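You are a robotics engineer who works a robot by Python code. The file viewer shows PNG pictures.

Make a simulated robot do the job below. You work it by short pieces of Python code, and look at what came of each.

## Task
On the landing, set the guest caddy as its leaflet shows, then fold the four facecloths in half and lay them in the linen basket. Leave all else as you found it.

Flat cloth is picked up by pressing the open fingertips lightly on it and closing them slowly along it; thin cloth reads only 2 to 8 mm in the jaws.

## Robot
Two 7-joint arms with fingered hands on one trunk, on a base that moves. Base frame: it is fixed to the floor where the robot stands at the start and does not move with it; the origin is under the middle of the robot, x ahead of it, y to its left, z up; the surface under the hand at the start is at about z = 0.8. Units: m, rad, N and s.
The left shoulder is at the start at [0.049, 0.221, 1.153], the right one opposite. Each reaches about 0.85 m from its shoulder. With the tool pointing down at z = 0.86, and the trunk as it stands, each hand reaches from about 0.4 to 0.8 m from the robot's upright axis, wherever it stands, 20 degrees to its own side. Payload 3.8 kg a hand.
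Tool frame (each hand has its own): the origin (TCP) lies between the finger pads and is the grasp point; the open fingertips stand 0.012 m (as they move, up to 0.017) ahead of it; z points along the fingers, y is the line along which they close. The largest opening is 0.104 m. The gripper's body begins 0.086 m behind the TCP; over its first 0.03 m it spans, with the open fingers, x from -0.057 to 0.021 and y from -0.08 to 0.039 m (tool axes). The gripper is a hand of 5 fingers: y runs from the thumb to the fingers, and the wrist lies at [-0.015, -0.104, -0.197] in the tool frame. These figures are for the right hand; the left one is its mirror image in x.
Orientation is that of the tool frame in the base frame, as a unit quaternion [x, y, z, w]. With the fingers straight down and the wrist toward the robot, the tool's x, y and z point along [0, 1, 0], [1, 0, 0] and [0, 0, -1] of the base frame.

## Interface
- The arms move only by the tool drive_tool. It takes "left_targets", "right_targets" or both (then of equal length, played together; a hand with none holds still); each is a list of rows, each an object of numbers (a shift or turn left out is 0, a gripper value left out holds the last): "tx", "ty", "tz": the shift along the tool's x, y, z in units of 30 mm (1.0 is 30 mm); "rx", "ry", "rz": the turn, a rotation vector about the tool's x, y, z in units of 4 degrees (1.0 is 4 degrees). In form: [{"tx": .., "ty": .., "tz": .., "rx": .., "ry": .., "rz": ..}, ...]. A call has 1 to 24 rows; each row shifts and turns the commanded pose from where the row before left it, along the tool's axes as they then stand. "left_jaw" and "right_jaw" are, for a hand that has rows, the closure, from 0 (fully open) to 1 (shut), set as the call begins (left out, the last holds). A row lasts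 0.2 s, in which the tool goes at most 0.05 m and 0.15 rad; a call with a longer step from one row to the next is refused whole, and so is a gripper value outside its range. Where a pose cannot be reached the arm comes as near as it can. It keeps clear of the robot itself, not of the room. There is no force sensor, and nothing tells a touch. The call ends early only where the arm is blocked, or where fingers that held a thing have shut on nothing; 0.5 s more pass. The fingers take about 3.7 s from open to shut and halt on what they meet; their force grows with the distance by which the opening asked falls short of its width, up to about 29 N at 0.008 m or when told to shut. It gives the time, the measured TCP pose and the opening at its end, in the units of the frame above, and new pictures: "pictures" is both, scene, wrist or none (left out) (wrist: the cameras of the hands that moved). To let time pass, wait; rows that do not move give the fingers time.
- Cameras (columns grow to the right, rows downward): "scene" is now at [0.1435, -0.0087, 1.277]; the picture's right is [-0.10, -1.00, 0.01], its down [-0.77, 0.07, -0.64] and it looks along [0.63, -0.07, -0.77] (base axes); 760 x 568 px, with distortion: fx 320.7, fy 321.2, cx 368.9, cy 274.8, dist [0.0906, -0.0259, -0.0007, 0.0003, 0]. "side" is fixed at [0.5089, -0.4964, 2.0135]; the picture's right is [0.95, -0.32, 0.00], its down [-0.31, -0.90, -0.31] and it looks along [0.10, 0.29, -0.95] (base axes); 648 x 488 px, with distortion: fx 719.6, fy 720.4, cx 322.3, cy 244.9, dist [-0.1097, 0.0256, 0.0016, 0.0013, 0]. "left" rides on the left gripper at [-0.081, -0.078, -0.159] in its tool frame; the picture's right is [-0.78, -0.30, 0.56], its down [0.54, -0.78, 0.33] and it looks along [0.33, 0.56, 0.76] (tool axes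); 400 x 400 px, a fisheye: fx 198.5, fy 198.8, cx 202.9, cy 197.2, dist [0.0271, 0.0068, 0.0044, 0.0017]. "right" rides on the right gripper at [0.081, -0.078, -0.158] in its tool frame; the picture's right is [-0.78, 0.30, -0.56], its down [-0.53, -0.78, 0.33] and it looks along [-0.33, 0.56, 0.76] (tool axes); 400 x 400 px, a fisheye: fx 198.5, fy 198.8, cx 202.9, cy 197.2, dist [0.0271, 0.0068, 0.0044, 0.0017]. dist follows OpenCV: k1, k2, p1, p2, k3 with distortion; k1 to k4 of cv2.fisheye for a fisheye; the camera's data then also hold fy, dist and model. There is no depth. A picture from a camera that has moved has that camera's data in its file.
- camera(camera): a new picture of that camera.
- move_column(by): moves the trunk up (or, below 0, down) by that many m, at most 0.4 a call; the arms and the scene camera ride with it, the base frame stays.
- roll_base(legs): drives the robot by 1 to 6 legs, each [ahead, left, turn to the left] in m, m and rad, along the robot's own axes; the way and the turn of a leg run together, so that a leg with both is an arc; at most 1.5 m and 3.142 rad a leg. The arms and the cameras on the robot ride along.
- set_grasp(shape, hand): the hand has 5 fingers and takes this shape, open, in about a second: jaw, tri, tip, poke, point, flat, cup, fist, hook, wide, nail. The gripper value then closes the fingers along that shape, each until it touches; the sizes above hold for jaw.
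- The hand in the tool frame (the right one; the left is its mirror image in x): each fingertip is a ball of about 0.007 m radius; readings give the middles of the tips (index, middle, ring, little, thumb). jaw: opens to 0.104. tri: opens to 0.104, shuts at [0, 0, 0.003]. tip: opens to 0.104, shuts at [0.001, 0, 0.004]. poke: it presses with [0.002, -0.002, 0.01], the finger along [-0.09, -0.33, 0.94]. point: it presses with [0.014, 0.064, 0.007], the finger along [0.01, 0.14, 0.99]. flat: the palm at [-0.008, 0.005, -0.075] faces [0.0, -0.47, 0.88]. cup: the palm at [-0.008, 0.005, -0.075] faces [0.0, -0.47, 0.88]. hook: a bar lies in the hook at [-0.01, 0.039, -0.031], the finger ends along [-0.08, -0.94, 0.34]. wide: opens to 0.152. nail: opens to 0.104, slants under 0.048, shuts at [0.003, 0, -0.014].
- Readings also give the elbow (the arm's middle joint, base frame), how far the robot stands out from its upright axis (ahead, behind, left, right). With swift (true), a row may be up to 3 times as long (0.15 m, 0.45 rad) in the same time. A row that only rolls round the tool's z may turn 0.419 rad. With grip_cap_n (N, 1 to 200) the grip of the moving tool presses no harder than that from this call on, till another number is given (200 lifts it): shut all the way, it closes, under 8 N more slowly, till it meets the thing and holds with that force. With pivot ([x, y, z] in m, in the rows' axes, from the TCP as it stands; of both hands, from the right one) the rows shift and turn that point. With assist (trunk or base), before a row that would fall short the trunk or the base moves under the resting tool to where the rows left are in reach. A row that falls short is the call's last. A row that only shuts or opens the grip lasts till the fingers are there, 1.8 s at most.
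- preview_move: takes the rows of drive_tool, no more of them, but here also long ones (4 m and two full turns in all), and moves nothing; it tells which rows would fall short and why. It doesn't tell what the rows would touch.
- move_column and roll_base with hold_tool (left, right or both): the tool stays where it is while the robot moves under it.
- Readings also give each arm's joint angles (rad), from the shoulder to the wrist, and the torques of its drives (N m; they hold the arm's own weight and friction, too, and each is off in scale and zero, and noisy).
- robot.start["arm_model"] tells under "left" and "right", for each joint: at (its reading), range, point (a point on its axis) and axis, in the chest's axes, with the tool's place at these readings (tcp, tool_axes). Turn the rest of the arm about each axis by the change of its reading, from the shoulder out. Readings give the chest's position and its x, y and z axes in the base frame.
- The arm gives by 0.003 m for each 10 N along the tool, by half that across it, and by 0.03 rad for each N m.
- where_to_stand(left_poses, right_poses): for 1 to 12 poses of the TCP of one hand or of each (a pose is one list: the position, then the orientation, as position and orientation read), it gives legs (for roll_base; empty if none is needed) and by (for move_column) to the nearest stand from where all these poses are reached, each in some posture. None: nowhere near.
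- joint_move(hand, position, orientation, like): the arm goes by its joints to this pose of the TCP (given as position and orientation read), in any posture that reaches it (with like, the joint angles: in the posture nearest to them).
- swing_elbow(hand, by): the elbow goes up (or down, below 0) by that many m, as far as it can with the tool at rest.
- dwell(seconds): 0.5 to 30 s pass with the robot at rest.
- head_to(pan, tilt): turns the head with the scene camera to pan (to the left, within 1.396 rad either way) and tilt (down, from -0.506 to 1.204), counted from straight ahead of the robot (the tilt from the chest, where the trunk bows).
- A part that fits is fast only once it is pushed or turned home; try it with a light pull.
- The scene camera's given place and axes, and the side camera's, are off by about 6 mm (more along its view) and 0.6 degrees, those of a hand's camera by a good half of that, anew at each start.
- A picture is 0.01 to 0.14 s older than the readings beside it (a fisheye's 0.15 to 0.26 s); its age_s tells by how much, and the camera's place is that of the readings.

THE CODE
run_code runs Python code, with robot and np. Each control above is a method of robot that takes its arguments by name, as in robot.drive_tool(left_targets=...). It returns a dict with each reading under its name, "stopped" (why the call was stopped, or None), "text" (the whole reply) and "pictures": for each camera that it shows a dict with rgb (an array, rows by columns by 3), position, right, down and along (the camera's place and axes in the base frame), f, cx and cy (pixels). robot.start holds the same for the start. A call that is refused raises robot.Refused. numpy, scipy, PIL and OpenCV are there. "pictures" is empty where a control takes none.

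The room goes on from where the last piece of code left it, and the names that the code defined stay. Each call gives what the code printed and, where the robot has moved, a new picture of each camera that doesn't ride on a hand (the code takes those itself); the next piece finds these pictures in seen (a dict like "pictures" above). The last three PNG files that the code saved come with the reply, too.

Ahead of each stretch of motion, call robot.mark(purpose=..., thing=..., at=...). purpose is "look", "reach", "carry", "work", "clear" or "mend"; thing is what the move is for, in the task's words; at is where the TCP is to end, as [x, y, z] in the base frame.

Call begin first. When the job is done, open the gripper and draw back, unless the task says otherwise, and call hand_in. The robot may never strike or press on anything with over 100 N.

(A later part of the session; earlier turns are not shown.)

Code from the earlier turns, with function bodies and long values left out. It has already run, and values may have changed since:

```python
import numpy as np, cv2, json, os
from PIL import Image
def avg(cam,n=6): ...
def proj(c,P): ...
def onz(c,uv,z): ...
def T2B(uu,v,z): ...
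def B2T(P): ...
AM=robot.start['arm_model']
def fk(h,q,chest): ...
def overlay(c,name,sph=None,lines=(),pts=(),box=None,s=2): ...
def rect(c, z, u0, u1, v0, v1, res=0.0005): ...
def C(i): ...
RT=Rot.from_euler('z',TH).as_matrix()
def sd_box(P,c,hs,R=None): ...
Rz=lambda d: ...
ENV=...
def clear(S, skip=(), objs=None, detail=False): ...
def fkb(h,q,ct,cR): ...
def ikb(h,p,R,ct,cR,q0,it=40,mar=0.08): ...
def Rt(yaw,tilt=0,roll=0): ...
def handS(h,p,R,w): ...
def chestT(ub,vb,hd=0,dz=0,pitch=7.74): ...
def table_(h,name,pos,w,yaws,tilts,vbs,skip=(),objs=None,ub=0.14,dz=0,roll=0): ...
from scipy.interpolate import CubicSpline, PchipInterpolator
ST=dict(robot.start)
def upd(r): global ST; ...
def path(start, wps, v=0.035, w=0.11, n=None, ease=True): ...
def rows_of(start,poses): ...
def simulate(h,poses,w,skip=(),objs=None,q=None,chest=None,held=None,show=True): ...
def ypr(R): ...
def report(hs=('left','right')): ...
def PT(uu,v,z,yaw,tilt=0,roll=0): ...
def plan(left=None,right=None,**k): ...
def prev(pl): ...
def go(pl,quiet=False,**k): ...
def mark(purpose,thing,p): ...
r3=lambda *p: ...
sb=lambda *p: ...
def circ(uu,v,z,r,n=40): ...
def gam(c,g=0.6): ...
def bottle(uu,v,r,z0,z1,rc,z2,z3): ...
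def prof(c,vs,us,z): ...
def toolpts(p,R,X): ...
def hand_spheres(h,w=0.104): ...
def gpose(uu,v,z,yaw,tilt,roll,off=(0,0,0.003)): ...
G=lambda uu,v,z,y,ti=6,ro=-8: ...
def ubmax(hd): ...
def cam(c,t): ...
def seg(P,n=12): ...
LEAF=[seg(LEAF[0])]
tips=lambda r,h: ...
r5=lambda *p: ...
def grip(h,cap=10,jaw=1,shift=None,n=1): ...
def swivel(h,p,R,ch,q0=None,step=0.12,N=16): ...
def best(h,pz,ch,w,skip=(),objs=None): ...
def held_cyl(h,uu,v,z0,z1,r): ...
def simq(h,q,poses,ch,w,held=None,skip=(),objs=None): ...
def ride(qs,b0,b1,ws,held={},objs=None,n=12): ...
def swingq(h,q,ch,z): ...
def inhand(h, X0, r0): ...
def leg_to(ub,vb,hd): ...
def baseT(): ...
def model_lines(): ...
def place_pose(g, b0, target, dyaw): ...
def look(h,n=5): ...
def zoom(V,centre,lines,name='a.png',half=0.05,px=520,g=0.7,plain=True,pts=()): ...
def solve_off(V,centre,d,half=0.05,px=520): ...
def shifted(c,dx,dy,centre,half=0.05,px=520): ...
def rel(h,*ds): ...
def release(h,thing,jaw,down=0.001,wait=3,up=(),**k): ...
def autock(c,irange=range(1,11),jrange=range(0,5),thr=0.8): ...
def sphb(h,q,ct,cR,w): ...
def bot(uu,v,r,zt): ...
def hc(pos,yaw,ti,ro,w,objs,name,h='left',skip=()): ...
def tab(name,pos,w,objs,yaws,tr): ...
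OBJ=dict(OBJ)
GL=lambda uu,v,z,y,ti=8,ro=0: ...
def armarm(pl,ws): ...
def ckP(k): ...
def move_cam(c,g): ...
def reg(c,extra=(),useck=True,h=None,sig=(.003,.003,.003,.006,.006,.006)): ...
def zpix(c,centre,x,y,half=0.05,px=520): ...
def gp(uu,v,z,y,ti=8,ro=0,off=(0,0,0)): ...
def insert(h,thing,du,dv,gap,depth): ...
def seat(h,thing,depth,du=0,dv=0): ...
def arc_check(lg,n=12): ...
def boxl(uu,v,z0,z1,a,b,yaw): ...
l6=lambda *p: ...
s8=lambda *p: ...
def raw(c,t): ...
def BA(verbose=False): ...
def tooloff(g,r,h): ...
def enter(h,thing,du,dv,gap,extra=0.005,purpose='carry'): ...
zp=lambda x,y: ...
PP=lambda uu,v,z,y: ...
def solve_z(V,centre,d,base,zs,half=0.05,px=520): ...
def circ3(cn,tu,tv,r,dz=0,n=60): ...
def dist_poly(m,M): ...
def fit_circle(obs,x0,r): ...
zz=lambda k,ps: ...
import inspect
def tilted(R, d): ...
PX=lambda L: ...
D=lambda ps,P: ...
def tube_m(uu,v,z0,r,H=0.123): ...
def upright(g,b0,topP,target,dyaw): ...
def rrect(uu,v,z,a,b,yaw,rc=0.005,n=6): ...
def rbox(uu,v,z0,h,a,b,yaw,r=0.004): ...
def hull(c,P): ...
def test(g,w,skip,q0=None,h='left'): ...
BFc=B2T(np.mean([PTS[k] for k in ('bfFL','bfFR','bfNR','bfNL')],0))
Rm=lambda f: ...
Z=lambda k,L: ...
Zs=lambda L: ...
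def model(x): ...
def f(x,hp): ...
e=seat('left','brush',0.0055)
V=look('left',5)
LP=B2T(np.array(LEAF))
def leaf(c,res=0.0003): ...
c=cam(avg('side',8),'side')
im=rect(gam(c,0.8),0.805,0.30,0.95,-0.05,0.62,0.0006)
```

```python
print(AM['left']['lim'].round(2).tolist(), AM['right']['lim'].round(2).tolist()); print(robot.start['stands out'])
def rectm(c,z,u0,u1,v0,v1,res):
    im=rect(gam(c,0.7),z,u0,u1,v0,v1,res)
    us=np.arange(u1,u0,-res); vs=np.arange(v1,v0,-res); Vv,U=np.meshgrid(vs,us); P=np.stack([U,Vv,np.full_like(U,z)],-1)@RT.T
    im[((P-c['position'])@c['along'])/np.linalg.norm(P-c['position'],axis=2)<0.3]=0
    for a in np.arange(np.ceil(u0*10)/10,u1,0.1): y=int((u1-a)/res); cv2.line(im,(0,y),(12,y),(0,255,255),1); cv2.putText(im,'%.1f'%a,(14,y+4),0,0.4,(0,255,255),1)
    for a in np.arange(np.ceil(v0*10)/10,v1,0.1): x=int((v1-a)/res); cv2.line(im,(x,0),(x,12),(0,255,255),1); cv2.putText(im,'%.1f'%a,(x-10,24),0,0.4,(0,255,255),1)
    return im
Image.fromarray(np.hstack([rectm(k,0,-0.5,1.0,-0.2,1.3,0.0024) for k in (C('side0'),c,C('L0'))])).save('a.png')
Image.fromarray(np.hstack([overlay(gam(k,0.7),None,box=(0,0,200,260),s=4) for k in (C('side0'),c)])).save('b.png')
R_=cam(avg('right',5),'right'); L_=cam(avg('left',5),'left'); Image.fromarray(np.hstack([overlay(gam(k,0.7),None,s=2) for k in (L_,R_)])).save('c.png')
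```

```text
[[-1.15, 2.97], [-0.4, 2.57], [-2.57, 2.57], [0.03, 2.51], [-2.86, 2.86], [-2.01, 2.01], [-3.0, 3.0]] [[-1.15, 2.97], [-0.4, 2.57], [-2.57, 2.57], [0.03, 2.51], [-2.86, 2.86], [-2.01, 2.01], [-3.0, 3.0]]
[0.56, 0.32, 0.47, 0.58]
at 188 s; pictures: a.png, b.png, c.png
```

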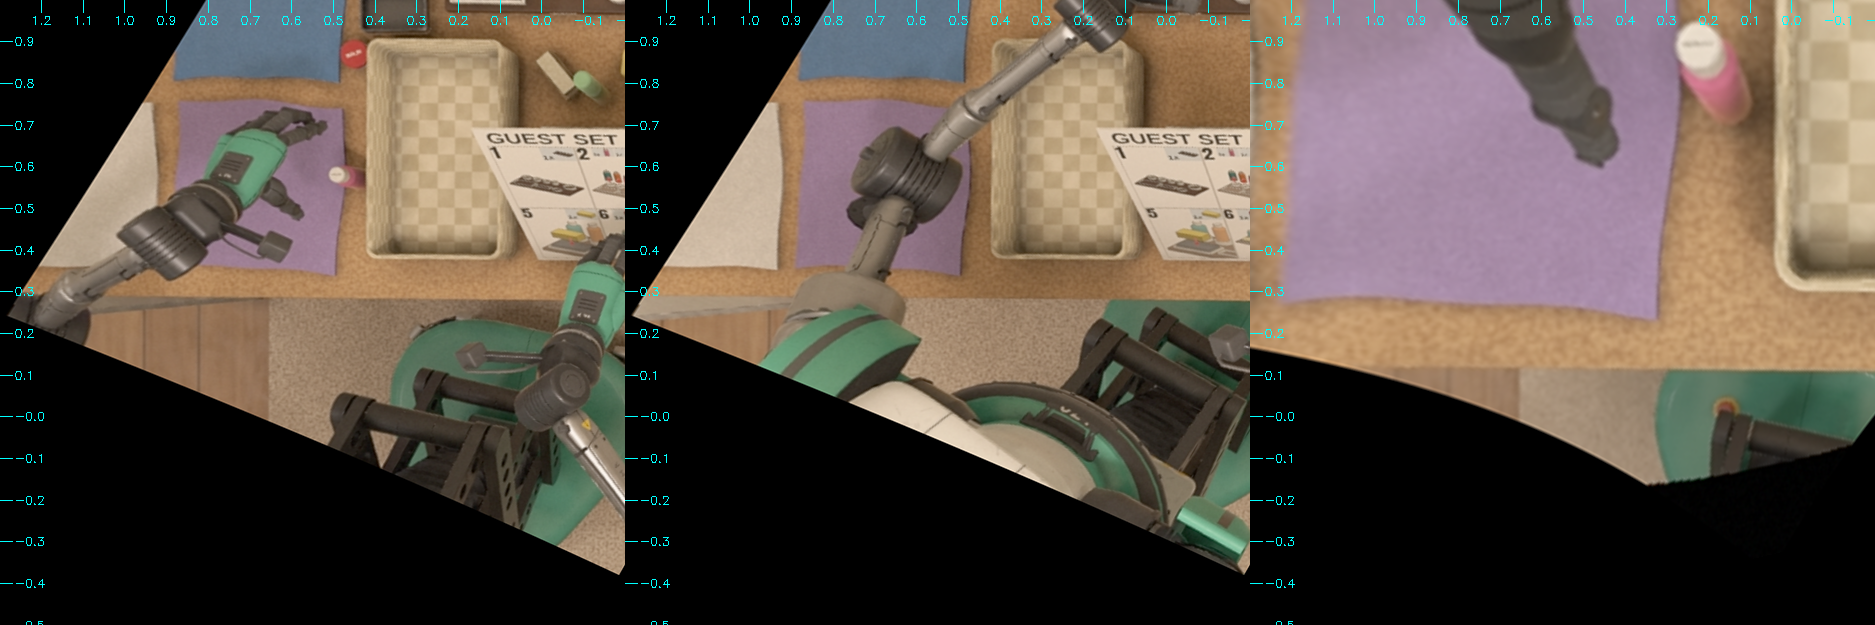

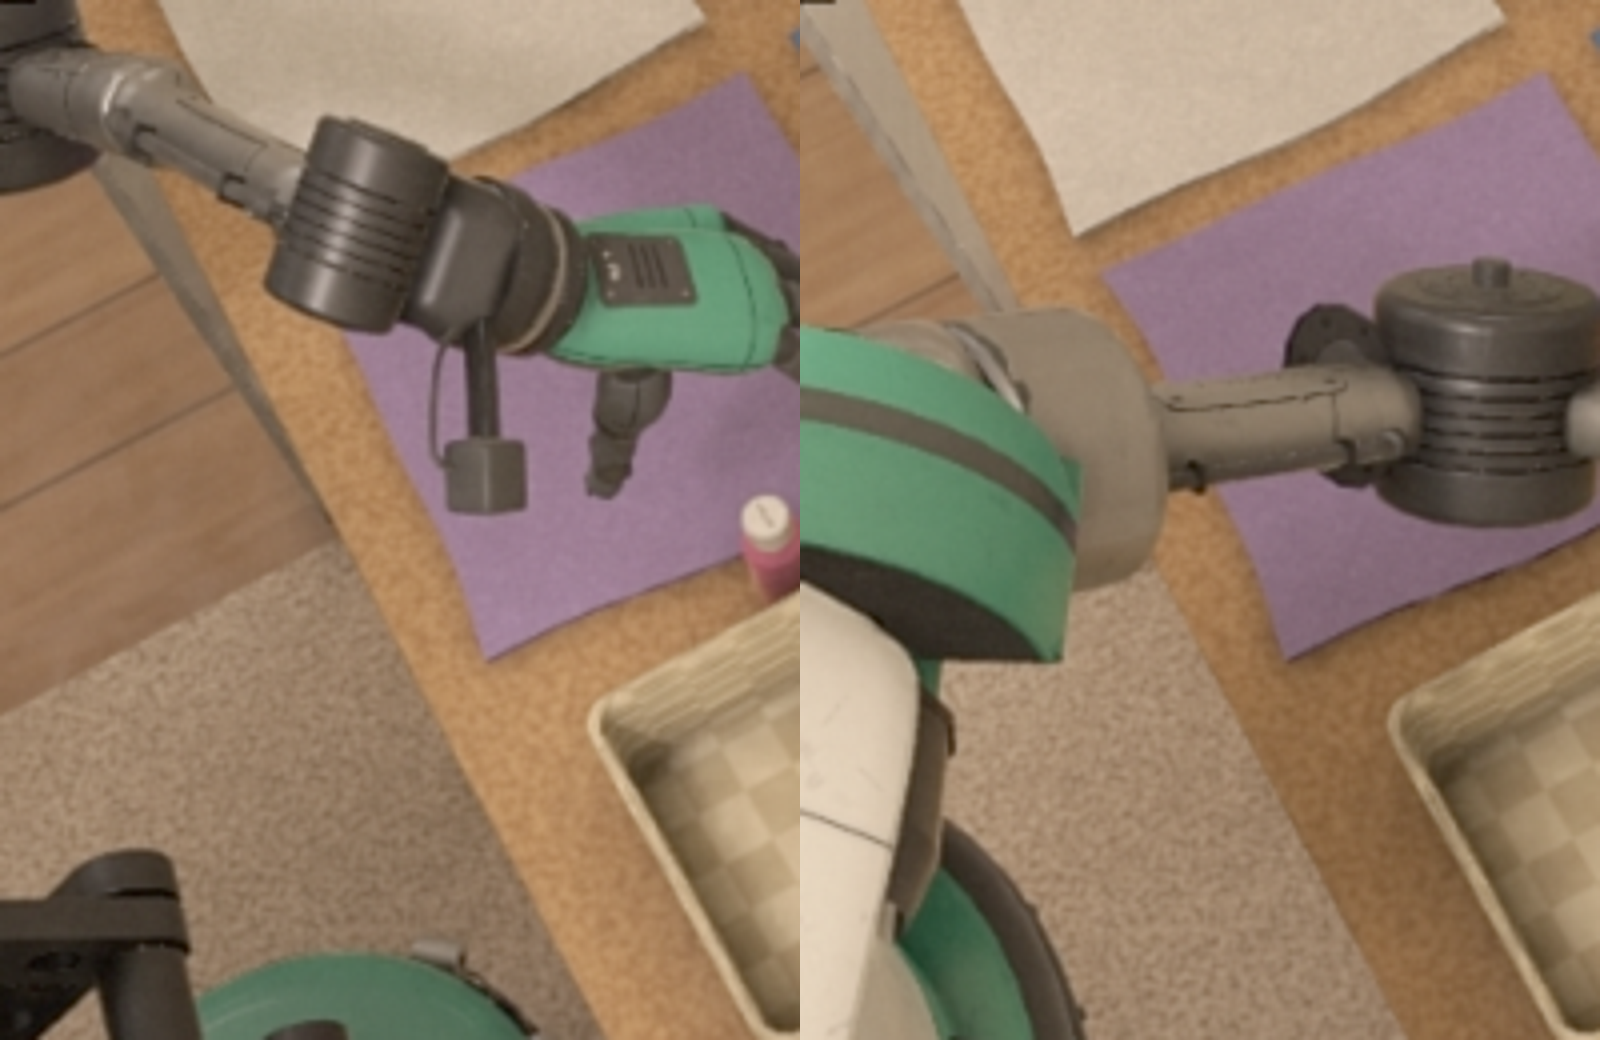

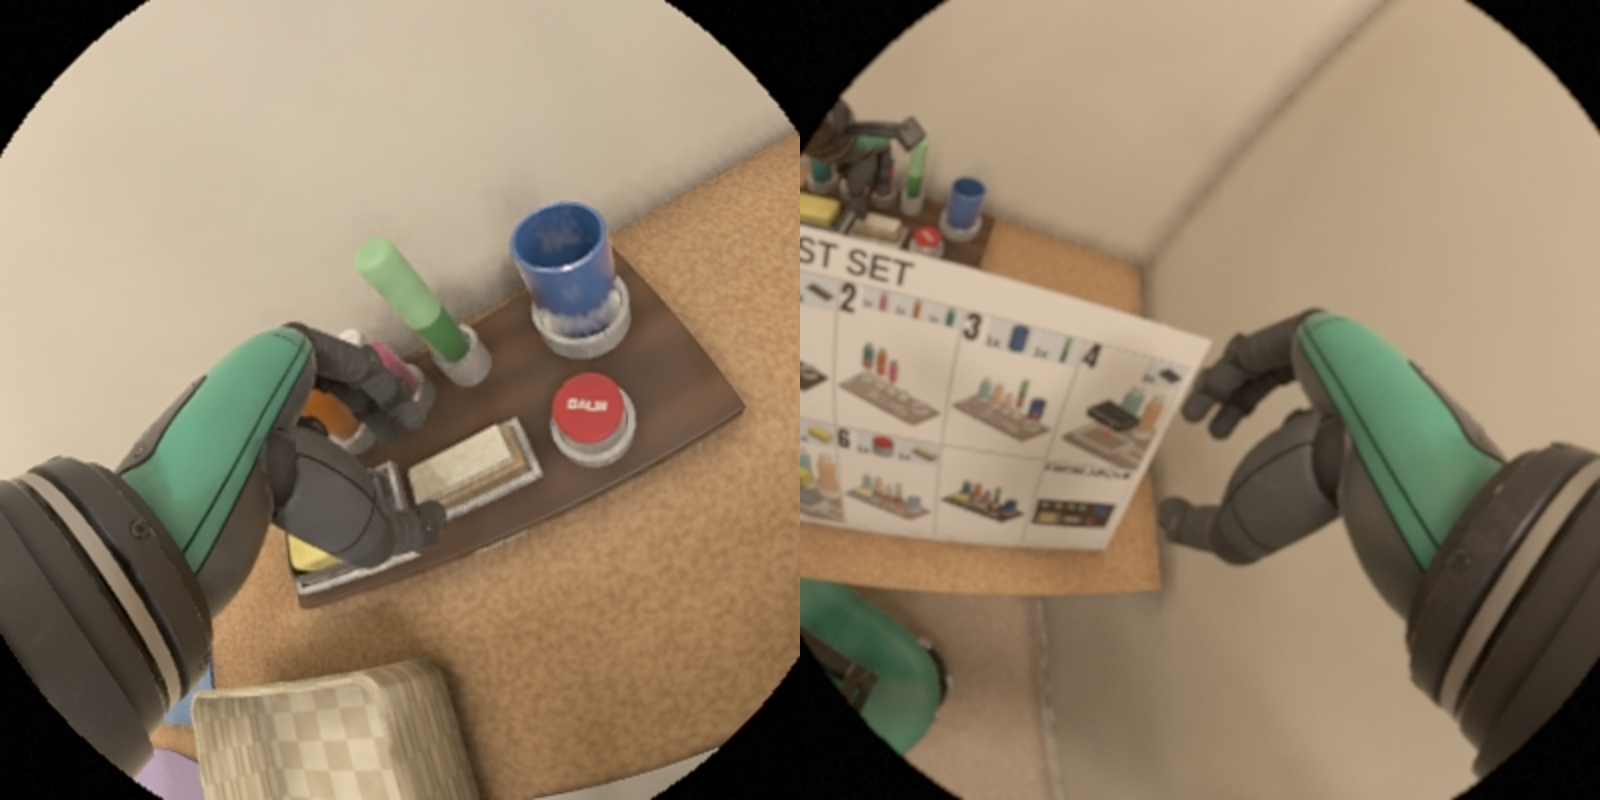

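```python
c0=C('scene0'); c1=C('side0')
for z in (0.2,0.3):
    print(z,[onz(c0,np.array(p)/1.25,z)[:2].round(2).tolist() for p in ((325,685),(360,645),(400,632),(470,626),(530,635),(575,665),(590,695))])
    print('   side',[onz(c1,np.array(p),z)[:2].round(2).tolist() for p in ((50,250),(75,239),(100,240),(125,255))])
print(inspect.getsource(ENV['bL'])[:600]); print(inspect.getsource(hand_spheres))
cs=cam(avg('side',8),'side'); sc_=cam(avg('scene',8),'scene')
ims=[]
for k,z in ((cs,0.875),(C('scene6'),0.875),(cs,0.81),(C('scene6'),0.81)):
    im=rect(gam(k,0.8),z,0.35,0.72,-0.24,0.02,0.0005)
    for a in np.arange(0.36,0.72,0.02): y=int((0.72-a)/0.0005); cv2.line(im,(0,y),(10,y),(0,255,255),1); cv2.putText(im,'%.2f'%a,(12,y+4),0,0.35,(0,255,255),1)
    for a in np.arange(-0.22,0.02,0.02): x=int((0.02-a)/0.0005); cv2.line(im,(x,0),(x,10),(0,255,255),1); cv2.putText(im,'%.0f'%(a*100),(x-10,22),0,0.35,(0,255,255),1)
    ims.append(im)
Image.fromarray(np.hstack(ims)).save('a.png')
```

```text
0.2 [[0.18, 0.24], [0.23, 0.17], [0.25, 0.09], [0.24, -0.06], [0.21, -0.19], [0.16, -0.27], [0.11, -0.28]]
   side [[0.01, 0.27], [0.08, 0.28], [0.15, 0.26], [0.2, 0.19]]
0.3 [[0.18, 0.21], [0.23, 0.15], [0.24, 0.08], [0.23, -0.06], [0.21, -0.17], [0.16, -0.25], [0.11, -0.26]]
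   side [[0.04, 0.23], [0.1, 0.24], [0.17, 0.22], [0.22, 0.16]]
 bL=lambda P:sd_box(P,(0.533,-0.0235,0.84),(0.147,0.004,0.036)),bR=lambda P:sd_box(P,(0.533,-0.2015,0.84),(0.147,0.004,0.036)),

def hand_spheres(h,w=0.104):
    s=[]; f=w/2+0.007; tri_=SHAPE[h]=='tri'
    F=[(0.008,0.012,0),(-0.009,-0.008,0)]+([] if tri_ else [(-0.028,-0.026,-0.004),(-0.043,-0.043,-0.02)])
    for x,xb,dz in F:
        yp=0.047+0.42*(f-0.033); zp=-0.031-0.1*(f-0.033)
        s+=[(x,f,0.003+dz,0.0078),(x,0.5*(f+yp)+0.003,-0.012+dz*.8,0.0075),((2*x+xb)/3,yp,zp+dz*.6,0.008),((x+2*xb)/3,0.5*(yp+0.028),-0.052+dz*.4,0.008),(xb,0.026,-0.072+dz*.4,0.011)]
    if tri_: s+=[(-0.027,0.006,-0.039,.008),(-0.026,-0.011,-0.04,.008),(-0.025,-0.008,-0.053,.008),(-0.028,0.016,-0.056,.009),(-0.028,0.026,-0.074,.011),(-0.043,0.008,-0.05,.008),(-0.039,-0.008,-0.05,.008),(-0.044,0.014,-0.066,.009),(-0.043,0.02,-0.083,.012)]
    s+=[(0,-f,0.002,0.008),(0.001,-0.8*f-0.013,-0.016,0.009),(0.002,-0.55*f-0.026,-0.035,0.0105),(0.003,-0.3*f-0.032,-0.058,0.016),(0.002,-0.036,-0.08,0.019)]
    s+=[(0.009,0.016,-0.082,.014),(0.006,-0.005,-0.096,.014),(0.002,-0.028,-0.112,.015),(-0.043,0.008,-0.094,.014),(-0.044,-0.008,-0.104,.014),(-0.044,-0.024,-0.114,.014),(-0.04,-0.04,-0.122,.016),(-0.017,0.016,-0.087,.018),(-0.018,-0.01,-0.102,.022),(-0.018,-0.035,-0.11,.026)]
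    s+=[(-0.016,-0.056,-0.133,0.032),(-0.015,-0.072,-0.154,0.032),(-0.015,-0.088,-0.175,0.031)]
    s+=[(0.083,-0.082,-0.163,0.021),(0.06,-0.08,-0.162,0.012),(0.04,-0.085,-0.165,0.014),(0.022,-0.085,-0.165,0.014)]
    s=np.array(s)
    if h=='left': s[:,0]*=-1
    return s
at 188 s; pictures: none, as the robot has not moved
```

```python
print([i.shape for i in ims]); Image.fromarray(np.hstack(ims)[:, :2000]).resize((1800,666)).save('bk.png')
```

```text
[(740, 520, 3), (740, 520, 3), (740, 520, 3), (740, 520, 3)]
at 188 s; pictures: bk.png
```

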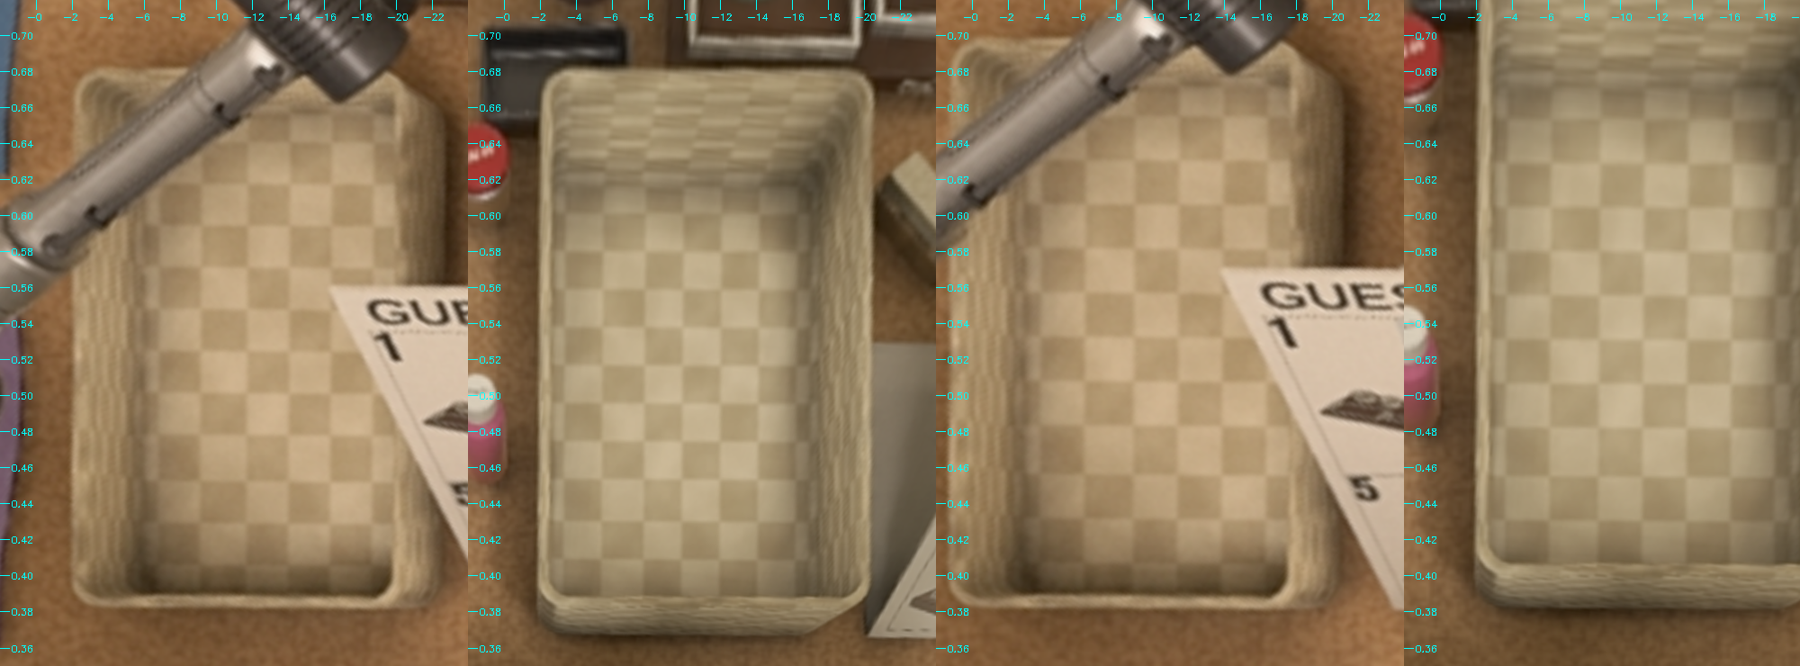

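```python
ENV['wallL']=lambda P:sd_box(P,(0.635,0.935,1.0),(0.365,0.31,1.0))
for k in ('teal','orange','pink'): print(k,OBJ[k])
def two(cu,cv,z,psi,toe=18,tilt=8,s=0.095,roll=0,tl=None,tr=None):
    n=np.array((-np.sin(np.radians(psi)),np.cos(np.radians(psi))))
    tl=toe if tl is None else tl; tr=toe if tr is None else tr
    return {'left':PT(cu+s*n[0],cv+s*n[1],z,psi-tl,tilt,-roll),'right':PT(cu-s*n[0],cv-s*n[1],z,psi+tr,tilt,roll)}
QN={'left':np.array([0.2,0.8,0.1,1.9,0.5,-1.3,0.7]),'right':np.array([0.2,0.8,0.1,1.9,0.5,-1.3,0.7])}
print(robot.start['right_joint angles'],robot.start['left_joint angles'])
def body_clear(S,b):
    # arm spheres against the trunk (rough)
    Q=(B2T(S[...,:3])-np.array((b[0],b[1],0)))@Rz(b[2]); dz=b[3] if len(b)>3 else 0
    d=np.minimum(sd_box(Q,(0.0,0,1.10+dz),(0.11,0.14,0.17)),sd_box(Q,(0.0,0,0.6),(0.16,0.125,0.25+dz)))
    return (d-S[...,3])[...,:-3].min(-1)
def best(h,g,b,w=0.02,skip=('table',)):
    ch=chestT(*b); Q=swivel(h,g[0],g[1],ch,step=0.15,N=10)
    if Q is None: return -1,None
    S,P=sphb(h,Q,ch[0],ch[1],w); reach=np.linalg.norm(P[0,5]-P[0,1])
    arm=clear(S[:,-17:],(),None); sc_=np.minimum(np.minimum(arm,body_clear(S,b)),0.05)
    lim=AM[h]['lim']; mar=np.minimum(Q-lim[:,0],lim[:,1]-Q).min(1); sc_=np.minimum(sc_,(mar-0.1)*0.2); sc_=np.minimum(sc_,(1.5-Q[:,1])*0.2)
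    sc_=np.minimum(sc_,min(0.615-reach,reach-0.24)); i=np.argmax(sc_-0.002*np.abs(P[:,3,2]-1.0)); return round(float(sc_[i]),3),Q[i]
import time; t0=time.time()
KB=[two(0.5325,-0.15,0.845,-90,18,15),two(0.5325,-0.03,0.94,-90,18,10)]
for h in ('left','right'): print(h,clear(handS(h,*KB[0][h],0.005),(),None,True))
for hd in (-15,-25,-35,-45):
    for vb in (0.05,0.12,0.19,0.26):
        b=(ubmax(hd),vb,hd); print(np.round(b,2),[best(h,K[h],b)[0] for K in KB for h in ('left','right')])
print(time.time()-t0)
```

```text
teal ('c', 0.863, -0.138, 0.015, 0.912)
orange ('c', np.float64(0.8617445438070508), np.float64(-0.19487398223400199), 0.014, 0.922)
pink ('c', 0.863, -0.249, 0.013, 0.901)
[-0.133, 1.484, 0.274, 2.438, 1.016, -1.211, 0.916] [0.805, 0.703, -0.681, 2.194, 0.559, -1.698, 0.89]
left [(0.0075, 'bF', 16), (0.0108, 'bR', 7), (0.0286, 'table', 19), (0.0594, 'bL', 23)]
right [(0.0071, 'bN', 11), (0.0108, 'bR', 7), (0.0286, 'table', 19), (0.0449, 'leaflet', 7)]
[  0.12   0.05 -15.  ] [0.042, -0.027, 0.05, -1]
[  0.12   0.12 -15.  ] [0.026, -0.004, 0.05, 0.016]
[  0.12   0.19 -15.  ] [-1, 0.019, 0.039, 0.019]
[  0.12   0.26 -15.  ] [-1, -0.148, 0.023, -0.18]
[  0.11   0.05 -25.  ] [0.05, -0.038, 0.05, 0.006]
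[  0.11   0.12 -25.  ] [0.044, -0.004, 0.05, 0.019]
[  0.11   0.19 -25.  ] [0.014, 0.017, 0.05, 0.028]
[  0.11   0.26 -25.  ] [-1, 0.033, 0.041, -0.042]
[  0.1    0.05 -35.  ] [0.05, -0.044, 0.05, -1]
[  0.1    0.12 -35.  ] [0.05, -0.004, 0.05, 0.011]
[  0.1    0.19 -35.  ] [0.047, 0.013, 0.05, 0.024]
[  0.1    0.26 -35.  ] [0.002, 0.05, 0.05, -0.033]
[  0.1    0.05 -45.  ] [0.05, -0.04, 0.05, -1]
[  0.1    0.12 -45.  ] [0.05, -0.007, 0.05, -0.0]
[  0.1    0.19 -45.  ] [0.05, 0.01, 0.05, 0.016]
[  0.1    0.26 -45.  ] [0.04, 0.043, 0.05, -1]
1.4210307598114014
at 188 s; pictures: none, as the robot has not moved
```

```python
res=[]
for tl,tr in ((18,18),(8,28)):
  KB=[two(0.5325,-0.15,0.845,-90,tilt=15,tl=tl,tr=tr),two(0.5325,-0.03,0.94,-90,tilt=10,tl=tl,tr=tr)]
  for hd in (-25,-35,-45,-55):
    for ub in (0.02,0.06,0.10):
      for vb in (0.08,0.14,0.20,0.26):
        for dz in (0,0.06):
            b=(min(ub,ubmax(hd)),vb,hd,dz); sc_=[]
            for K in KB:
                for h in ('right','left'):
                    sc_.append(best(h,K[h],b)[0])
                    if sc_[-1]<0.015: break
                if sc_[-1]<0.015: break
            if len(sc_)==4: res.append((min(sc_),tl,tr,np.round(b,2).tolist(),sc_))
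res.sort(key=lambda a:-a[0]); 
for r_ in res[:25]: print(r_)
```

```text
(0.024, 8, 28, [0.1, 0.26, -55.0, 0.0], [0.037, 0.05, 0.024, 0.05])
(0.024, 8, 28, [0.1, 0.26, -55.0, 0.06], [0.036, 0.05, 0.024, 0.05])
(0.021, 8, 28, [0.1, 0.2, -45.0, 0.0], [0.04, 0.05, 0.021, 0.05])
(0.019, 8, 28, [0.1, 0.14, -35.0, 0.0], [0.02, 0.05, 0.019, 0.05])
(0.019, 8, 28, [0.06, 0.26, -55.0, 0.06], [0.028, 0.05, 0.019, 0.05])
(0.018, 18, 18, [0.1, 0.2, -45.0, 0.0], [0.02, 0.05, 0.018, 0.05])
(0.018, 8, 28, [0.06, 0.14, -35.0, 0.0], [0.018, 0.05, 0.018, 0.05])
(0.017, 8, 28, [0.06, 0.26, -45.0, 0.06], [0.041, 0.017, 0.028, 0.05])
(0.016, 8, 28, [0.06, 0.14, -25.0, 0.0], [0.016, 0.032, 0.026, 0.05])
(0.015, 18, 18, [0.1, 0.14, -25.0, 0.06], [0.015, 0.021, 0.021, 0.05])
(0.015, 8, 28, [0.1, 0.14, -25.0, 0.0], [0.015, 0.044, 0.027, 0.05])
at 188 s; pictures: none, as the robot has not moved
```

```python
def detail(h,g,b,w=0.02):
    ch=chestT(*b); Q=swivel(h,g[0],g[1],ch,step=0.15,N=10); S,P=sphb(h,Q,ch[0],ch[1],w); o=np.argsort(P[:,3,2]); bc_=body_clear(S,b)
    print(h,b,'reach %.3f'%np.linalg.norm(P[0,5]-P[0,1]))
    for i in o[::2]: print('  ',Q[i].round(2),B2T(P[i,3]).round(2),clear(S[i,-17:],(),None,True)[0],bc_[i].round(3))
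KB=[two(0.5325,-0.15,0.845,-90,tilt=15,tl=12,tr=24),two(0.5325,-0.03,0.94,-90,tilt=10,tl=12,tr=24)]
for b in ((0.1,0.22,-45),(0.06,0.2,-35)):
    detail('right',KB[0]['right'],b); detail('right',KB[1]['right'],b); detail('left',KB[0]['left'],b)
```

```text
right (0.1, 0.22, -45) reach 0.412
   [ 0.27 -0.14 -0.64  1.89 -0.76 -1.51  0.83] [0.07 0.02 0.87] (0.0913, 'bL', 0) -0.03
   [ 0.17 -0.3  -0.55  1.89 -0.89 -1.38  0.71] [0.07 0.07 0.88] (0.0926, 'bL', 0) -0.045
   [ 0.65  0.22 -0.99  1.89 -0.34 -1.76  1.23] [ 0.06 -0.11  0.91] (0.0886, 'bL', 0) 0.034
   [ 0.95  0.35 -1.27  1.89 -0.04 -1.81  1.51] [ 0.08 -0.17  0.96] (0.0887, 'bL', 0) 0.041
   [ 1.26  0.4  -1.57  1.89  0.25 -1.78  1.79] [ 0.1  -0.21  1.03] (0.0901, 'bN', 0) 0.043
   [ 1.59  0.35 -1.88  1.89  0.52 -1.68  2.04] [ 0.13 -0.22  1.11] (0.0928, 'bN', 0) 0.041
   [ 1.9   0.2  -2.18  1.89  0.78 -1.5   2.28] [ 0.16 -0.2   1.19] (0.0961, 'bN', 0) 0.033
   [ 2.17 -0.04 -2.42  1.89  1.01 -1.24  2.49] [ 0.19 -0.14  1.26] (0.0994, 'bN', 0) 0.02
Traceback (most recent call last):
  File "code150", line 7, in <module>
    detail('right',KB[0]['right'],b); detail('right',KB[1]['right'],b); detail('left',KB[0]['left'],b)
                                      ~~~~~~^^^^^^^^^^^^^^^^^^^^^^^^^^
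  File "code150", line 2, in detail
    ch=chestT(*b); Q=swivel(h,g[0],g[1],ch,step=0.15,N=10); S,P=sphb(h,Q,ch[0],ch[1],w); o=np.argsort(P[:,3,2]); bc_=body_clear(S,b)
                                                                ~~~~^^^^^^^^^^^^^^^^^^^
  File "code42", line 4, in sphb
    p,R,P,A=fkb(h,q,ct,cR); s=hand_spheres(h,w); n=len(q)
            ~~~^^^^^^^^^^^
  File "code12", line 44, in fkb
    m=AM[h]; n=len(q); R=np.broadcast_to(cR,(n,3,3)); t=np.broadcast_to(ct,(n,3)); P=[];A=[]
               ~~~^^^
TypeError: object of type 'NoneType' has no len()
at 188 s; pictures: none, as the robot has not moved
```

```python
CL={'purple':(0.485,0.172),'blue':(0.76,0.172),'white':(0.489,0.442),'green':(0.76,0.442)}
def best2(h,g,b,w=0.02):
    ch=chestT(*b); Q=swivel(h,g[0],g[1],ch,step=0.15,N=10)
    if Q is None: return -1,None
    S,P=sphb(h,Q,ch[0],ch[1],w); reach=np.linalg.norm(P[0,5]-P[0,1])
    sc_=np.minimum(np.minimum(clear(S[:,-17:],(),None),body_clear(S,b)),0.05)
    lim=AM[h]['lim']; mar=np.minimum(Q-lim[:,0],lim[:,1]-Q).min(1); sc_=np.minimum(sc_,(mar-0.03)*0.2); sc_=np.minimum(sc_,(1.5-Q[:,1])*0.2)
    sc_=np.minimum(sc_,min(0.625-reach,reach-0.24)); i=np.argmax(sc_-0.02*np.abs(P[:,3,2]-1.0)); return round(float(sc_[i]),3),Q[i]
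def scan(K,cands):
    res=[]
    for b in cands:
        sc_=[]
        for k in K:
            for h in ('right','left'):
                sc_.append(best2(h,k[h],b)[0])
            if min(sc_)<0.012: break
        else: res.append((min(sc_),np.round(b,2).tolist(),sc_))
    res.sort(key=lambda a:(-a[0],-sum(a[2]))); return res
KB=[two(0.5325,-0.15,0.845,-90,tilt=15,tl=0,tr=32),two(0.5325,-0.04,0.935,-90,tilt=15,tl=0,tr=32,roll=5),two(0.5325,0.01,1.0,-82,tilt=15,tl=0,tr=32,roll=8)]
for r_ in scan(KB,[(min(ub,ubmax(hd)),vb,hd) for hd in (-20,-28,-36,-44,-52) for ub in (0.03,0.07,0.11) for vb in (0.1,0.14,0.18,0.22,0.26)])[:14]: print(r_)
for n,(cu,cv) in CL.items():
    K=[two(cu,cv,0.815,0,tilt=3,tl=0,tr=32)]; print(n,[ (h,clear(handS(h,*K[0][h],0.06),('table',),None,True)[0]) for h in K[0]])
    for r_ in scan(K,[(min(ub,ubmax(hd)),vb,hd) for hd in (-30,-20,-10,0,10,20) for ub in (-0.02,0.04,0.09,0.15) for vb in (0.14,0.2,0.26,0.32)])[:10]: print('   ',r_)
```

```text
(0.037, [0.07, 0.26, -44.0], [0.048, 0.05, 0.037, 0.05, 0.038, 0.05])
(0.034, [0.11, 0.26, -52.0], [0.043, 0.05, 0.034, 0.05, 0.034, 0.05])
(0.032, [0.03, 0.26, -44.0], [0.041, 0.037, 0.032, 0.05, 0.032, 0.05])
(0.028, [0.07, 0.26, -52.0], [0.037, 0.05, 0.028, 0.05, 0.029, 0.05])
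(0.022, [0.07, 0.22, -52.0], [0.034, 0.05, 0.023, 0.05, 0.022, 0.05])
(0.022, [0.03, 0.26, -52.0], [0.03, 0.05, 0.022, 0.05, 0.024, 0.05])
(0.017, [0.03, 0.22, -52.0], [0.027, 0.05, 0.017, 0.05, 0.018, 0.05])
(0.016, [0.03, 0.22, -44.0], [0.037, 0.05, 0.016, 0.05, 0.027, 0.05])
(0.012, [0.07, 0.1, -36.0], [0.022, 0.05, 0.012, 0.05, 0.014, 0.05])
(0.012, [0.03, 0.18, -52.0], [0.023, 0.05, 0.012, 0.05, 0.012, 0.05])
purple [('left', (0.2046, 'bL', 37)), ('right', (0.0498, 'bL', 16))]
    (0.05, [-0.02, 0.14, -10.0], [0.05, 0.05])
    (0.05, [-0.02, 0.2, -10.0], [0.05, 0.05])
    (0.05, [-0.02, 0.14, 0.0], [0.05, 0.05])
    (0.05, [-0.02, 0.14, 10.0], [0.05, 0.05])
    (0.049, [0.04, 0.14, 0.0], [0.05, 0.049])
    (0.047, [-0.02, 0.2, 0.0], [0.05, 0.047])
    (0.047, [-0.02, 0.2, -20.0], [0.047, 0.048])
    (0.044, [0.04, 0.2, 0.0], [0.05, 0.044])
    (0.043, [-0.02, 0.26, -20.0], [0.05, 0.043])
    (0.043, [-0.02, 0.14, 20.0], [0.05, 0.043])
blue [('left', (0.1169, 'wallB', 2)), ('right', (0.0599, 'bL', 34))]
    (0.046, [0.09, 0.14, 0.0], [0.046, 0.049])
    (0.043, [0.14, 0.14, 0.0], [0.043, 0.05])
    (0.043, [0.14, 0.2, 0.0], [0.05, 0.043])
    (0.042, [0.09, 0.2, 0.0], [0.05, 0.042])
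    (0.042, [0.13, 0.2, -10.0], [0.042, 0.048])
    (0.04, [0.13, 0.14, 10.0], [0.049, 0.04])
    (0.04, [0.13, 0.26, -10.0], [0.048, 0.04])
    (0.036, [0.09, 0.26, -10.0], [0.036, 0.042])
    (0.034, [0.09, 0.2, -10.0], [0.034, 0.05])
    (0.034, [0.13, 0.14, -10.0], [0.034, 0.05])
white [('left', (0.028, 'wallL', 41)), ('right', (0.2345, 'wallL', 37))]
    (0.022, [0.04, 0.14, 10.0], [0.032, 0.022])
    (0.022, [0.09, 0.14, 10.0], [0.032, 0.022])
    (0.022, [-0.02, 0.14, 10.0], [0.031, 0.022])
    (0.021, [-0.02, 0.14, 20.0], [0.045, 0.021])
    (0.021, [0.09, 0.2, 10.0], [0.044, 0.021])
    (0.021, [0.11, 0.14, 20.0], [0.042, 0.021])
    (0.021, [-0.02, 0.2, 0.0], [0.03, 0.021])
    (0.02, [-0.02, 0.32, 0.0], [0.05, 0.02])
    (0.02, [-0.02, 0.2, 20.0], [0.05, 0.02])
    (0.02, [-0.02, 0.26, 20.0], [0.05, 0.02])
green [('left', (0.028, 'wallL', 41)), ('right', (0.1207, 'wallB', 7))]
    (0.021, [0.13, 0.2, 10.0], [0.033, 0.021])
    (0.021, [0.09, 0.2, 10.0], [0.027, 0.021])
    (0.02, [0.11, 0.2, 20.0], [0.049, 0.02])
    (0.02, [0.14, 0.26, 0.0], [0.03, 0.02])
    (0.02, [0.13, 0.14, 10.0], [0.02, 0.023])
    (0.02, [0.09, 0.26, 0.0], [0.02, 0.02])
    (0.019, [0.13, 0.26, 10.0], [0.045, 0.019])
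    (0.019, [0.09, 0.26, 10.0], [0.04, 0.019])
    (0.019, [0.09, 0.32, 0.0], [0.032, 0.019])
    (0.018, [0.11, 0.26, 20.0], [0.05, 0.018])
at 188 s; pictures: none, as the robot has not moved
```

```python
def twoK(k): return two(k['u'],k['v'],k['z'],k['psi'],tilt=k['tilt'],s=k['s'],roll=0,tl=k['tl'],tr=k['tr']) if not (k.get('rl') or k.get('rr')) else {h:(a[0],Rt(k['psi']-k['tl'] if h=='left' else k['psi']+k['tr'],k['tilt'],-k.get('rl',0) if h=='left' else k.get('rr',0))) for h,a in two(k['u'],k['v'],k['z'],k['psi'],s=k['s']).items()}
KEYS=('u','v','z','psi','tilt','s','tl','tr','rl','rr')
def KK(uu,v,z,psi,tilt=3,s=0.095,tl=0,tr=32,rl=0,rr=0): return dict(zip(KEYS,(uu,v,z,psi,tilt,s,tl,tr,rl,rr)))
def twopath(ks,v=0.03,w=6.0,n=None):
    X=np.array([[k[a] for a in KEYS] for k in ks],float)
    d=[max(np.linalg.norm(X[i+1,:3]-X[i,:3])/v+abs(X[i+1,3]-X[i,3])*0.0017/v*0.5,np.abs(X[i+1,[3,4,6,7,8,9]]-X[i,[3,4,6,7,8,9]]).max()/w,1e-3) for i in range(len(ks)-1)]
    s=np.r_[0,np.cumsum(d)]; L=s[-1]; n=n or int(np.ceil(L+2)); k=np.arange(n)+0.5; sp=np.minimum(1,np.minimum(k+0.3,n-k+0.1)/2.0); t=np.cumsum(sp)/sp.sum()*L; t[-1]=L
    Y=PchipInterpolator(s,X)(t); G=[twoK(dict(zip(KEYS,y))) for y in Y]
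    return {h:[g[h] for g in G] for h in ('left','right')}
def sim2(qs,pl,b,w=0.01,skip=('table',),lab=''):
    ch=chestT(*b); qs={h:np.array([q],float) for h,q in qs.items()}; worst={h:(9,) for h in qs}; aa=9; bc_={h:9 for h in qs}; em={h:0 for h in qs}; mar={h:(9,0) for h in qs}; q2={h:-9 for h in qs}
    for i in range(len(next(iter(pl.values())))):
        S={}
        for h in qs:
            if h in pl: qs[h],e=ikb(h,pl[h][i][0][None],pl[h][i][1][None],*ch,qs[h],it=12,mar=0.02); em[h]=max(em[h],e[0])
            S[h],P=sphb(h,qs[h],*ch,w); worst[h]=min(worst[h],clear(S[h][0],skip,None,True)[0]+(i,)); bc_[h]=min(bc_[h],body_clear(S[h],b)[0])
            m=np.minimum(qs[h][0]-AM[h]['lim'][:,0],AM[h]['lim'][:,1]-qs[h][0]); mar[h]=min(mar[h],(round(float(m.min()),2),int(m.argmin())+1)); q2[h]=max(q2[h],qs[h][0,1])
        aa=min(aa,(np.linalg.norm(S['left'][0][:,None,:3]-S['right'][0][None,:,:3],axis=2)-S['left'][0][:,None,3]-S['right'][0][None,:,3]).min())
    print(lab,'n',i+1,'arm-arm %.3f'%aa)
    for h in qs:
        P=fkb(h,qs[h],*ch)[2]; print('   ',h[0],worst[h],'body %.3f err %.4f'%(bc_[h],em[h]),'lim',mar[h],'q2max %.2f'%q2[h],qs[h][0].round(2),'elb',B2T(P[0,3]).round(2),'reach %.2f'%np.linalg.norm(P[0,5]-P[0,1]))
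    return {h:q[0] for h,q in qs.items()}
def posesof(qs,b): return {h:fk(h,q,chestT(*b))[:2] for h,q in qs.items()}
def Kof(ps,k):
    a,b=B2T(ps['left'][0]),B2T(ps['right'][0]); c=(a+b)/2; d=a-b; k=dict(k); k.update(u=c[0],v=c[1],z=c[2],psi=np.degrees(np.arctan2(-d[0],d[1]))); return k
def freepath(ps,W,**k):
    n=max(len(path(ps[h],W[h],**k)) for h in W); return {h:path(ps[h],W[h],n=n,**k) for h in W}
def ride2(qs,b0,b1,w=0.01):
    print('  ride',np.round(b0,2),np.round(b1,2),ride(qs,b0,b1,{'left':w,'right':w}))
Sb=(0.07,0.25,-43); SP={'purple':(0.02,0.22,-12),'blue':(0.12,0.22,-10),'white':(0.05,0.2,8),'green':(0.125,0.22,8)}
qs={h:np.array(ST[h+'_joint angles']) for h in ('left','right')}; b=baseT()
qs=sim2(qs,plan(left=[PT(0.745,-0.245,0.925,0,3,-2),PT(0.70,-0.17,0.955,-8,3,0)]),b,0.04,lab='retract')
for name in CL:
    ride2(qs,b,SP[name]); b=SP[name]; cu,cv=CL[name]; ps=posesof(qs,b)
    K0=KK(cu,cv,0.815,0); G=twoK(K0); Gh=twoK(KK(cu,cv,0.87,0))
    qs=sim2(qs,freepath(ps,{h:[Gh[h],G[h]] for h in G},v=0.04,w=0.12),b,0.06,lab=name+' approach')
    KC=KK(0.5325,0.03,0.98,-80,12,rr=6); Pc=twoK(KC); Zb=Rz(b[2]-Sb[2]); Pc={h:(T2B(*b[:2],0)+Zb@(g[0]-T2B(*Sb[:2],0)),Zb@g[1]) for h,g in Pc.items()}; K1=Kof(Pc,KC)
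    if name in ('white','green'): K1=KK(0.55,0.32,0.98,-12,8,rr=4)
    qs=sim2(qs,twopath([K0,KK(cu,cv,0.87,0),K1]),b,lab=name+' lift to %s'%np.round([K1[a] for a in KEYS[:4]],2))
    ride2(qs,b,Sb); b=Sb; K2=Kof(posesof(qs,b),K1); print('  ',np.round([K2[a] for a in KEYS[:4]],2))
    KL=[KK(0.5325,-0.04,0.935,-90,15,rr=5),KK(0.5325,-0.15,0.848,-90,15,rr=0)]
    qs=sim2(qs,twopath([K2]+KL+[KK(0.5325,-0.13,0.90,-90,15),KK(0.53,-0.05,0.95,-80,12,rr=4)]),b,lab=name+' lay')
```

```text
retract n 7 arm-arm 0.322
    l (0.0409, 'brush', 5, 0) body 0.052 err 0.0000 lim (0.3, 6) q2max 0.83 [ 0.73  0.83 -0.42  2.05  0.5  -1.7   0.91] elb [0.47 0.13 1.  ] reach 0.37
    r (0.0353, 'wallR', 51, 0) body 0.080 err 0.0000 lim (0.28, 4) q2max 1.28 [ 2.58  1.28 -1.88  2.24  1.49 -1.32  0.9 ] elb [-0.04 -0.64  1.23] reach 0.33
  ride [  0.1   -0.15 -29.62] [  0.02   0.22 -12.  ] {'left': (-0.0485, 'wallL', 51), 'right': (0.0353, 'wallR', 51)}
purple approach n 12 arm-arm 0.047
    l (-0.0465, 'wallL', 51, 0) body 0.061 err 0.0000 lim (0.18, 6) q2max 0.82 [ 0.49  0.74 -0.81  2.23  0.13 -1.57  1.16] elb [0.25 0.58 0.94] reach 0.33
    r (0.0498, 'bL', 16, 10) body 0.061 err 0.0000 lim (0.25, 4) q2max 1.25 [ 1.82  0.72 -2.15  1.94  0.85 -0.51  0.91] elb [ 0.22 -0.22  1.16] reach 0.40
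purple lift to [  0.53   0.27   0.98 -49.  ] n 13 arm-arm 0.048
    l (-0.0809, 'wallL', 51, 12) body 0.061 err 0.0000 lim (0.17, 4) q2max 0.98 [ 0.69  0.97 -0.32  1.92  1.27 -1.17 -0.12] elb [0.28 0.63 1.02] reach 0.40
    r (0.0498, 'bL', 16, 0) body 0.033 err 0.0000 lim (0.31, 4) q2max 0.76 [ 2.06  0.21 -1.83  2.08  0.96 -1.52  2.09] elb [ 0.29 -0.1   1.25] reach 0.37
  ride [  0.02   0.22 -12.  ] [  0.07   0.25 -43.  ] {'left': (-0.0809, 'wallL', 51), 'right': (0.0964, 'bL', 5)}
   [  0.53   0.03   0.98 -80.  ]
purple lay n 16 arm-arm 0.062
    l (0.0121, 'bF', 16, 8) body 0.044 err 0.0000 lim (0.63, 4) q2max 0.93 [ 0.86  0.73 -0.52  1.74  1.08 -1.15 -0.1 ] elb [0.51 0.4  1.  ] reach 0.45
    r (0.0068, 'bN', 11, 8) body 0.031 err 0.0000 lim (0.38, 3) q2max 0.37 [ 2.07  0.37 -1.99  2.07  0.87 -1.35  2.01] elb [ 0.1  -0.19  1.24] reach 0.37
  ride [  0.07   0.25 -43.  ] [  0.12   0.22 -10.  ] {'left': (-0.0307, 'wallL', 51), 'right': (0.0616, 'bL', 19)}
blue approach n 11 arm-arm 0.039
    l (-0.0283, 'wallL', 51, 0) body 0.049 err 0.0000 lim (0.6, 6) q2max 0.73 [ 0.82  0.47 -0.75  1.55  0.26 -1.31  0.85] elb [0.41 0.51 0.96] reach 0.48
    r (0.0599, 'bL', 34, 10) body 0.041 err 0.0000 lim (0.45, 3) q2max 0.47 [ 1.67  0.35 -1.99  1.1   1.76 -0.47 -0.02] elb [ 0.4  -0.13  1.13] reach 0.56
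blue lift to [  0.63   0.29   0.98 -47.  ] n 13 arm-arm 0.048
    l (-0.0863, 'wallL', 51, 12) body 0.049 err 0.0000 lim (0.53, 6) q2max 0.95 [ 0.68  0.95 -0.3   1.92  1.25 -1.18 -0.12] elb [0.36 0.64 1.02] reach 0.40
    r (0.0691, 'bL', 34, 0) body 0.029 err 0.0000 lim (0.39, 3) q2max 0.45 [ 2.27  0.14 -1.97  2.08  1.09 -1.35  2.2 ] elb [ 0.38 -0.06  1.3 ] reach 0.37
  ride [  0.12   0.22 -10.  ] [  0.07   0.25 -43.  ] {'left': (-0.0863, 'wallL', 51), 'right': (0.0964, 'bL', 5)}
   [  0.53   0.03   0.98 -80.  ]
blue lay n 16 arm-arm 0.062
    l (0.0121, 'bF', 16, 8) body 0.043 err 0.0000 lim (0.63, 4) q2max 0.91 [ 0.85  0.72 -0.5   1.74  1.07 -1.16 -0.11] elb [0.51 0.4  1.  ] reach 0.45
    r (0.0068, 'bN', 11, 8) body 0.026 err 0.0000 lim (0.2, 3) q2max 0.26 [ 2.28  0.26 -2.16  2.07  0.98 -1.19  2.13] elb [ 0.11 -0.15  1.3 ] reach 0.37
  ride [  0.07   0.25 -43.  ] [0.05 0.2  8.  ] {'left': (-0.0562, 'wallL', 51), 'right': (0.0617, 'bL', 19)}
white approach n 8 arm-arm 0.047
    l (-0.0341, 'wallL', 53, 0) body 0.065 err 0.0000 lim (0.34, 4) q2max 1.13 [ 0.18  1.05 -0.31  2.1   0.66 -1.02  0.55] elb [0.07 0.68 1.  ] reach 0.36
    r (0.2277, 'wallL', 37, 3) body 0.027 err 0.0000 lim (0.29, 3) q2max 0.25 [ 2.    0.1  -2.27  1.86  0.75 -0.82  1.85] elb [0.41 0.02 1.22] reach 0.42
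white lift to [  0.55   0.32   0.98 -12.  ] n 11 arm-arm 0.048
    l (-0.0228, 'wallL', 52, 9) body 0.062 err 0.0000 lim (0.32, 4) q2max 1.11 [ 0.87  0.71 -0.56  2.04  0.76 -1.43  0.45] elb [0.22 0.63 1.  ] reach 0.38
    r (0.2345, 'wallL', 37, 0) body 0.028 err 0.0000 lim (0.28, 3) q2max 0.60 [ 2.45  0.6  -2.28  2.21  1.01 -0.83  1.7 ] elb [ 0.35 -0.13  1.31] reach 0.33
  ride [0.05 0.2  8.  ] [  0.07   0.25 -43.  ] {'left': (-0.0541, 'wallL', 51), 'right': (0.0924, 'bL', 19)}
   [  0.48  -0.06   0.98 -63.  ]
white lay n 17 arm-arm 0.062
    l (0.0133, 'bF', 16, 9) body 0.044 err 0.0000 lim (0.5, 4) q2max 0.75 [ 0.86  0.73 -0.52  1.74  1.08 -1.15 -0.1 ] elb [0.51 0.4  1.  ] reach 0.45
    r (0.0075, 'bN', 11, 9) body 0.026 err 0.0000 lim (0.18, 3) q2max 0.55 [ 2.32  0.23 -2.19  2.07  1.   -1.16  2.16] elb [ 0.11 -0.15  1.31] reach 0.37
  ride [  0.07   0.25 -43.  ] [0.12 0.22 8.  ] {'left': (-0.0898, 'wallL', 51), 'right': (0.0616, 'bL', 19)}
green approach n 8 arm-arm 0.047
    l (-0.0954, 'wallL', 51, 0) body 0.053 err 0.0000 lim (0.82, 4) q2max 0.72 [ 0.91  0.54 -0.66  1.28  0.64 -1.03  0.27] elb [0.32 0.61 0.98] reach 0.53
    r (0.1207, 'wallB', 7, 5) body 0.026 err 0.0000 lim (0.26, 3) q2max 0.24 [ 1.84  0.07 -2.31  1.13  1.37 -0.44  0.99] elb [0.5  0.05 1.17] reach 0.56
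green lift to [  0.55   0.32   0.98 -12.  ] n 14 arm-arm 0.048
    l (-0.0949, 'wallL', 51, 8) body 0.053 err 0.0000 lim (0.18, 4) q2max 0.82 [ 0.74  0.82 -0.52  2.33  0.75 -1.5   0.61] elb [0.26 0.67 1.  ] reach 0.30
    r (0.1246, 'wallB', 18, 0) body 0.027 err 0.0000 lim (0.03, 4) q2max 0.67 [ 2.56  0.67 -2.3   2.49  0.96 -0.94  1.86] elb [ 0.4  -0.13  1.32] reach 0.26
  ride [0.12 0.22 8.  ] [  0.07   0.25 -43.  ] {'left': (-0.095, 'wallL', 51), 'right': (0.0929, 'bL', 19)}
   [  0.42  -0.02   0.98 -63.  ]
green lay n 17 arm-arm 0.062
    l (0.0148, 'bF', 16, 10) body 0.044 err 0.0000 lim (0.24, 4) q2max 0.86 [ 0.87  0.75 -0.53  1.74  1.09 -1.14 -0.09] elb [0.51 0.4  1.  ] reach 0.45
    r (0.0086, 'bN', 11, 9) body 0.025 err 0.0000 lim (0.06, 4) q2max 0.59 [ 2.34  0.21 -2.21  2.07  1.01 -1.13  2.18] elb [ 0.11 -0.14  1.31] reach 0.37
at 188 s; pictures: none, as the robot has not moved
```

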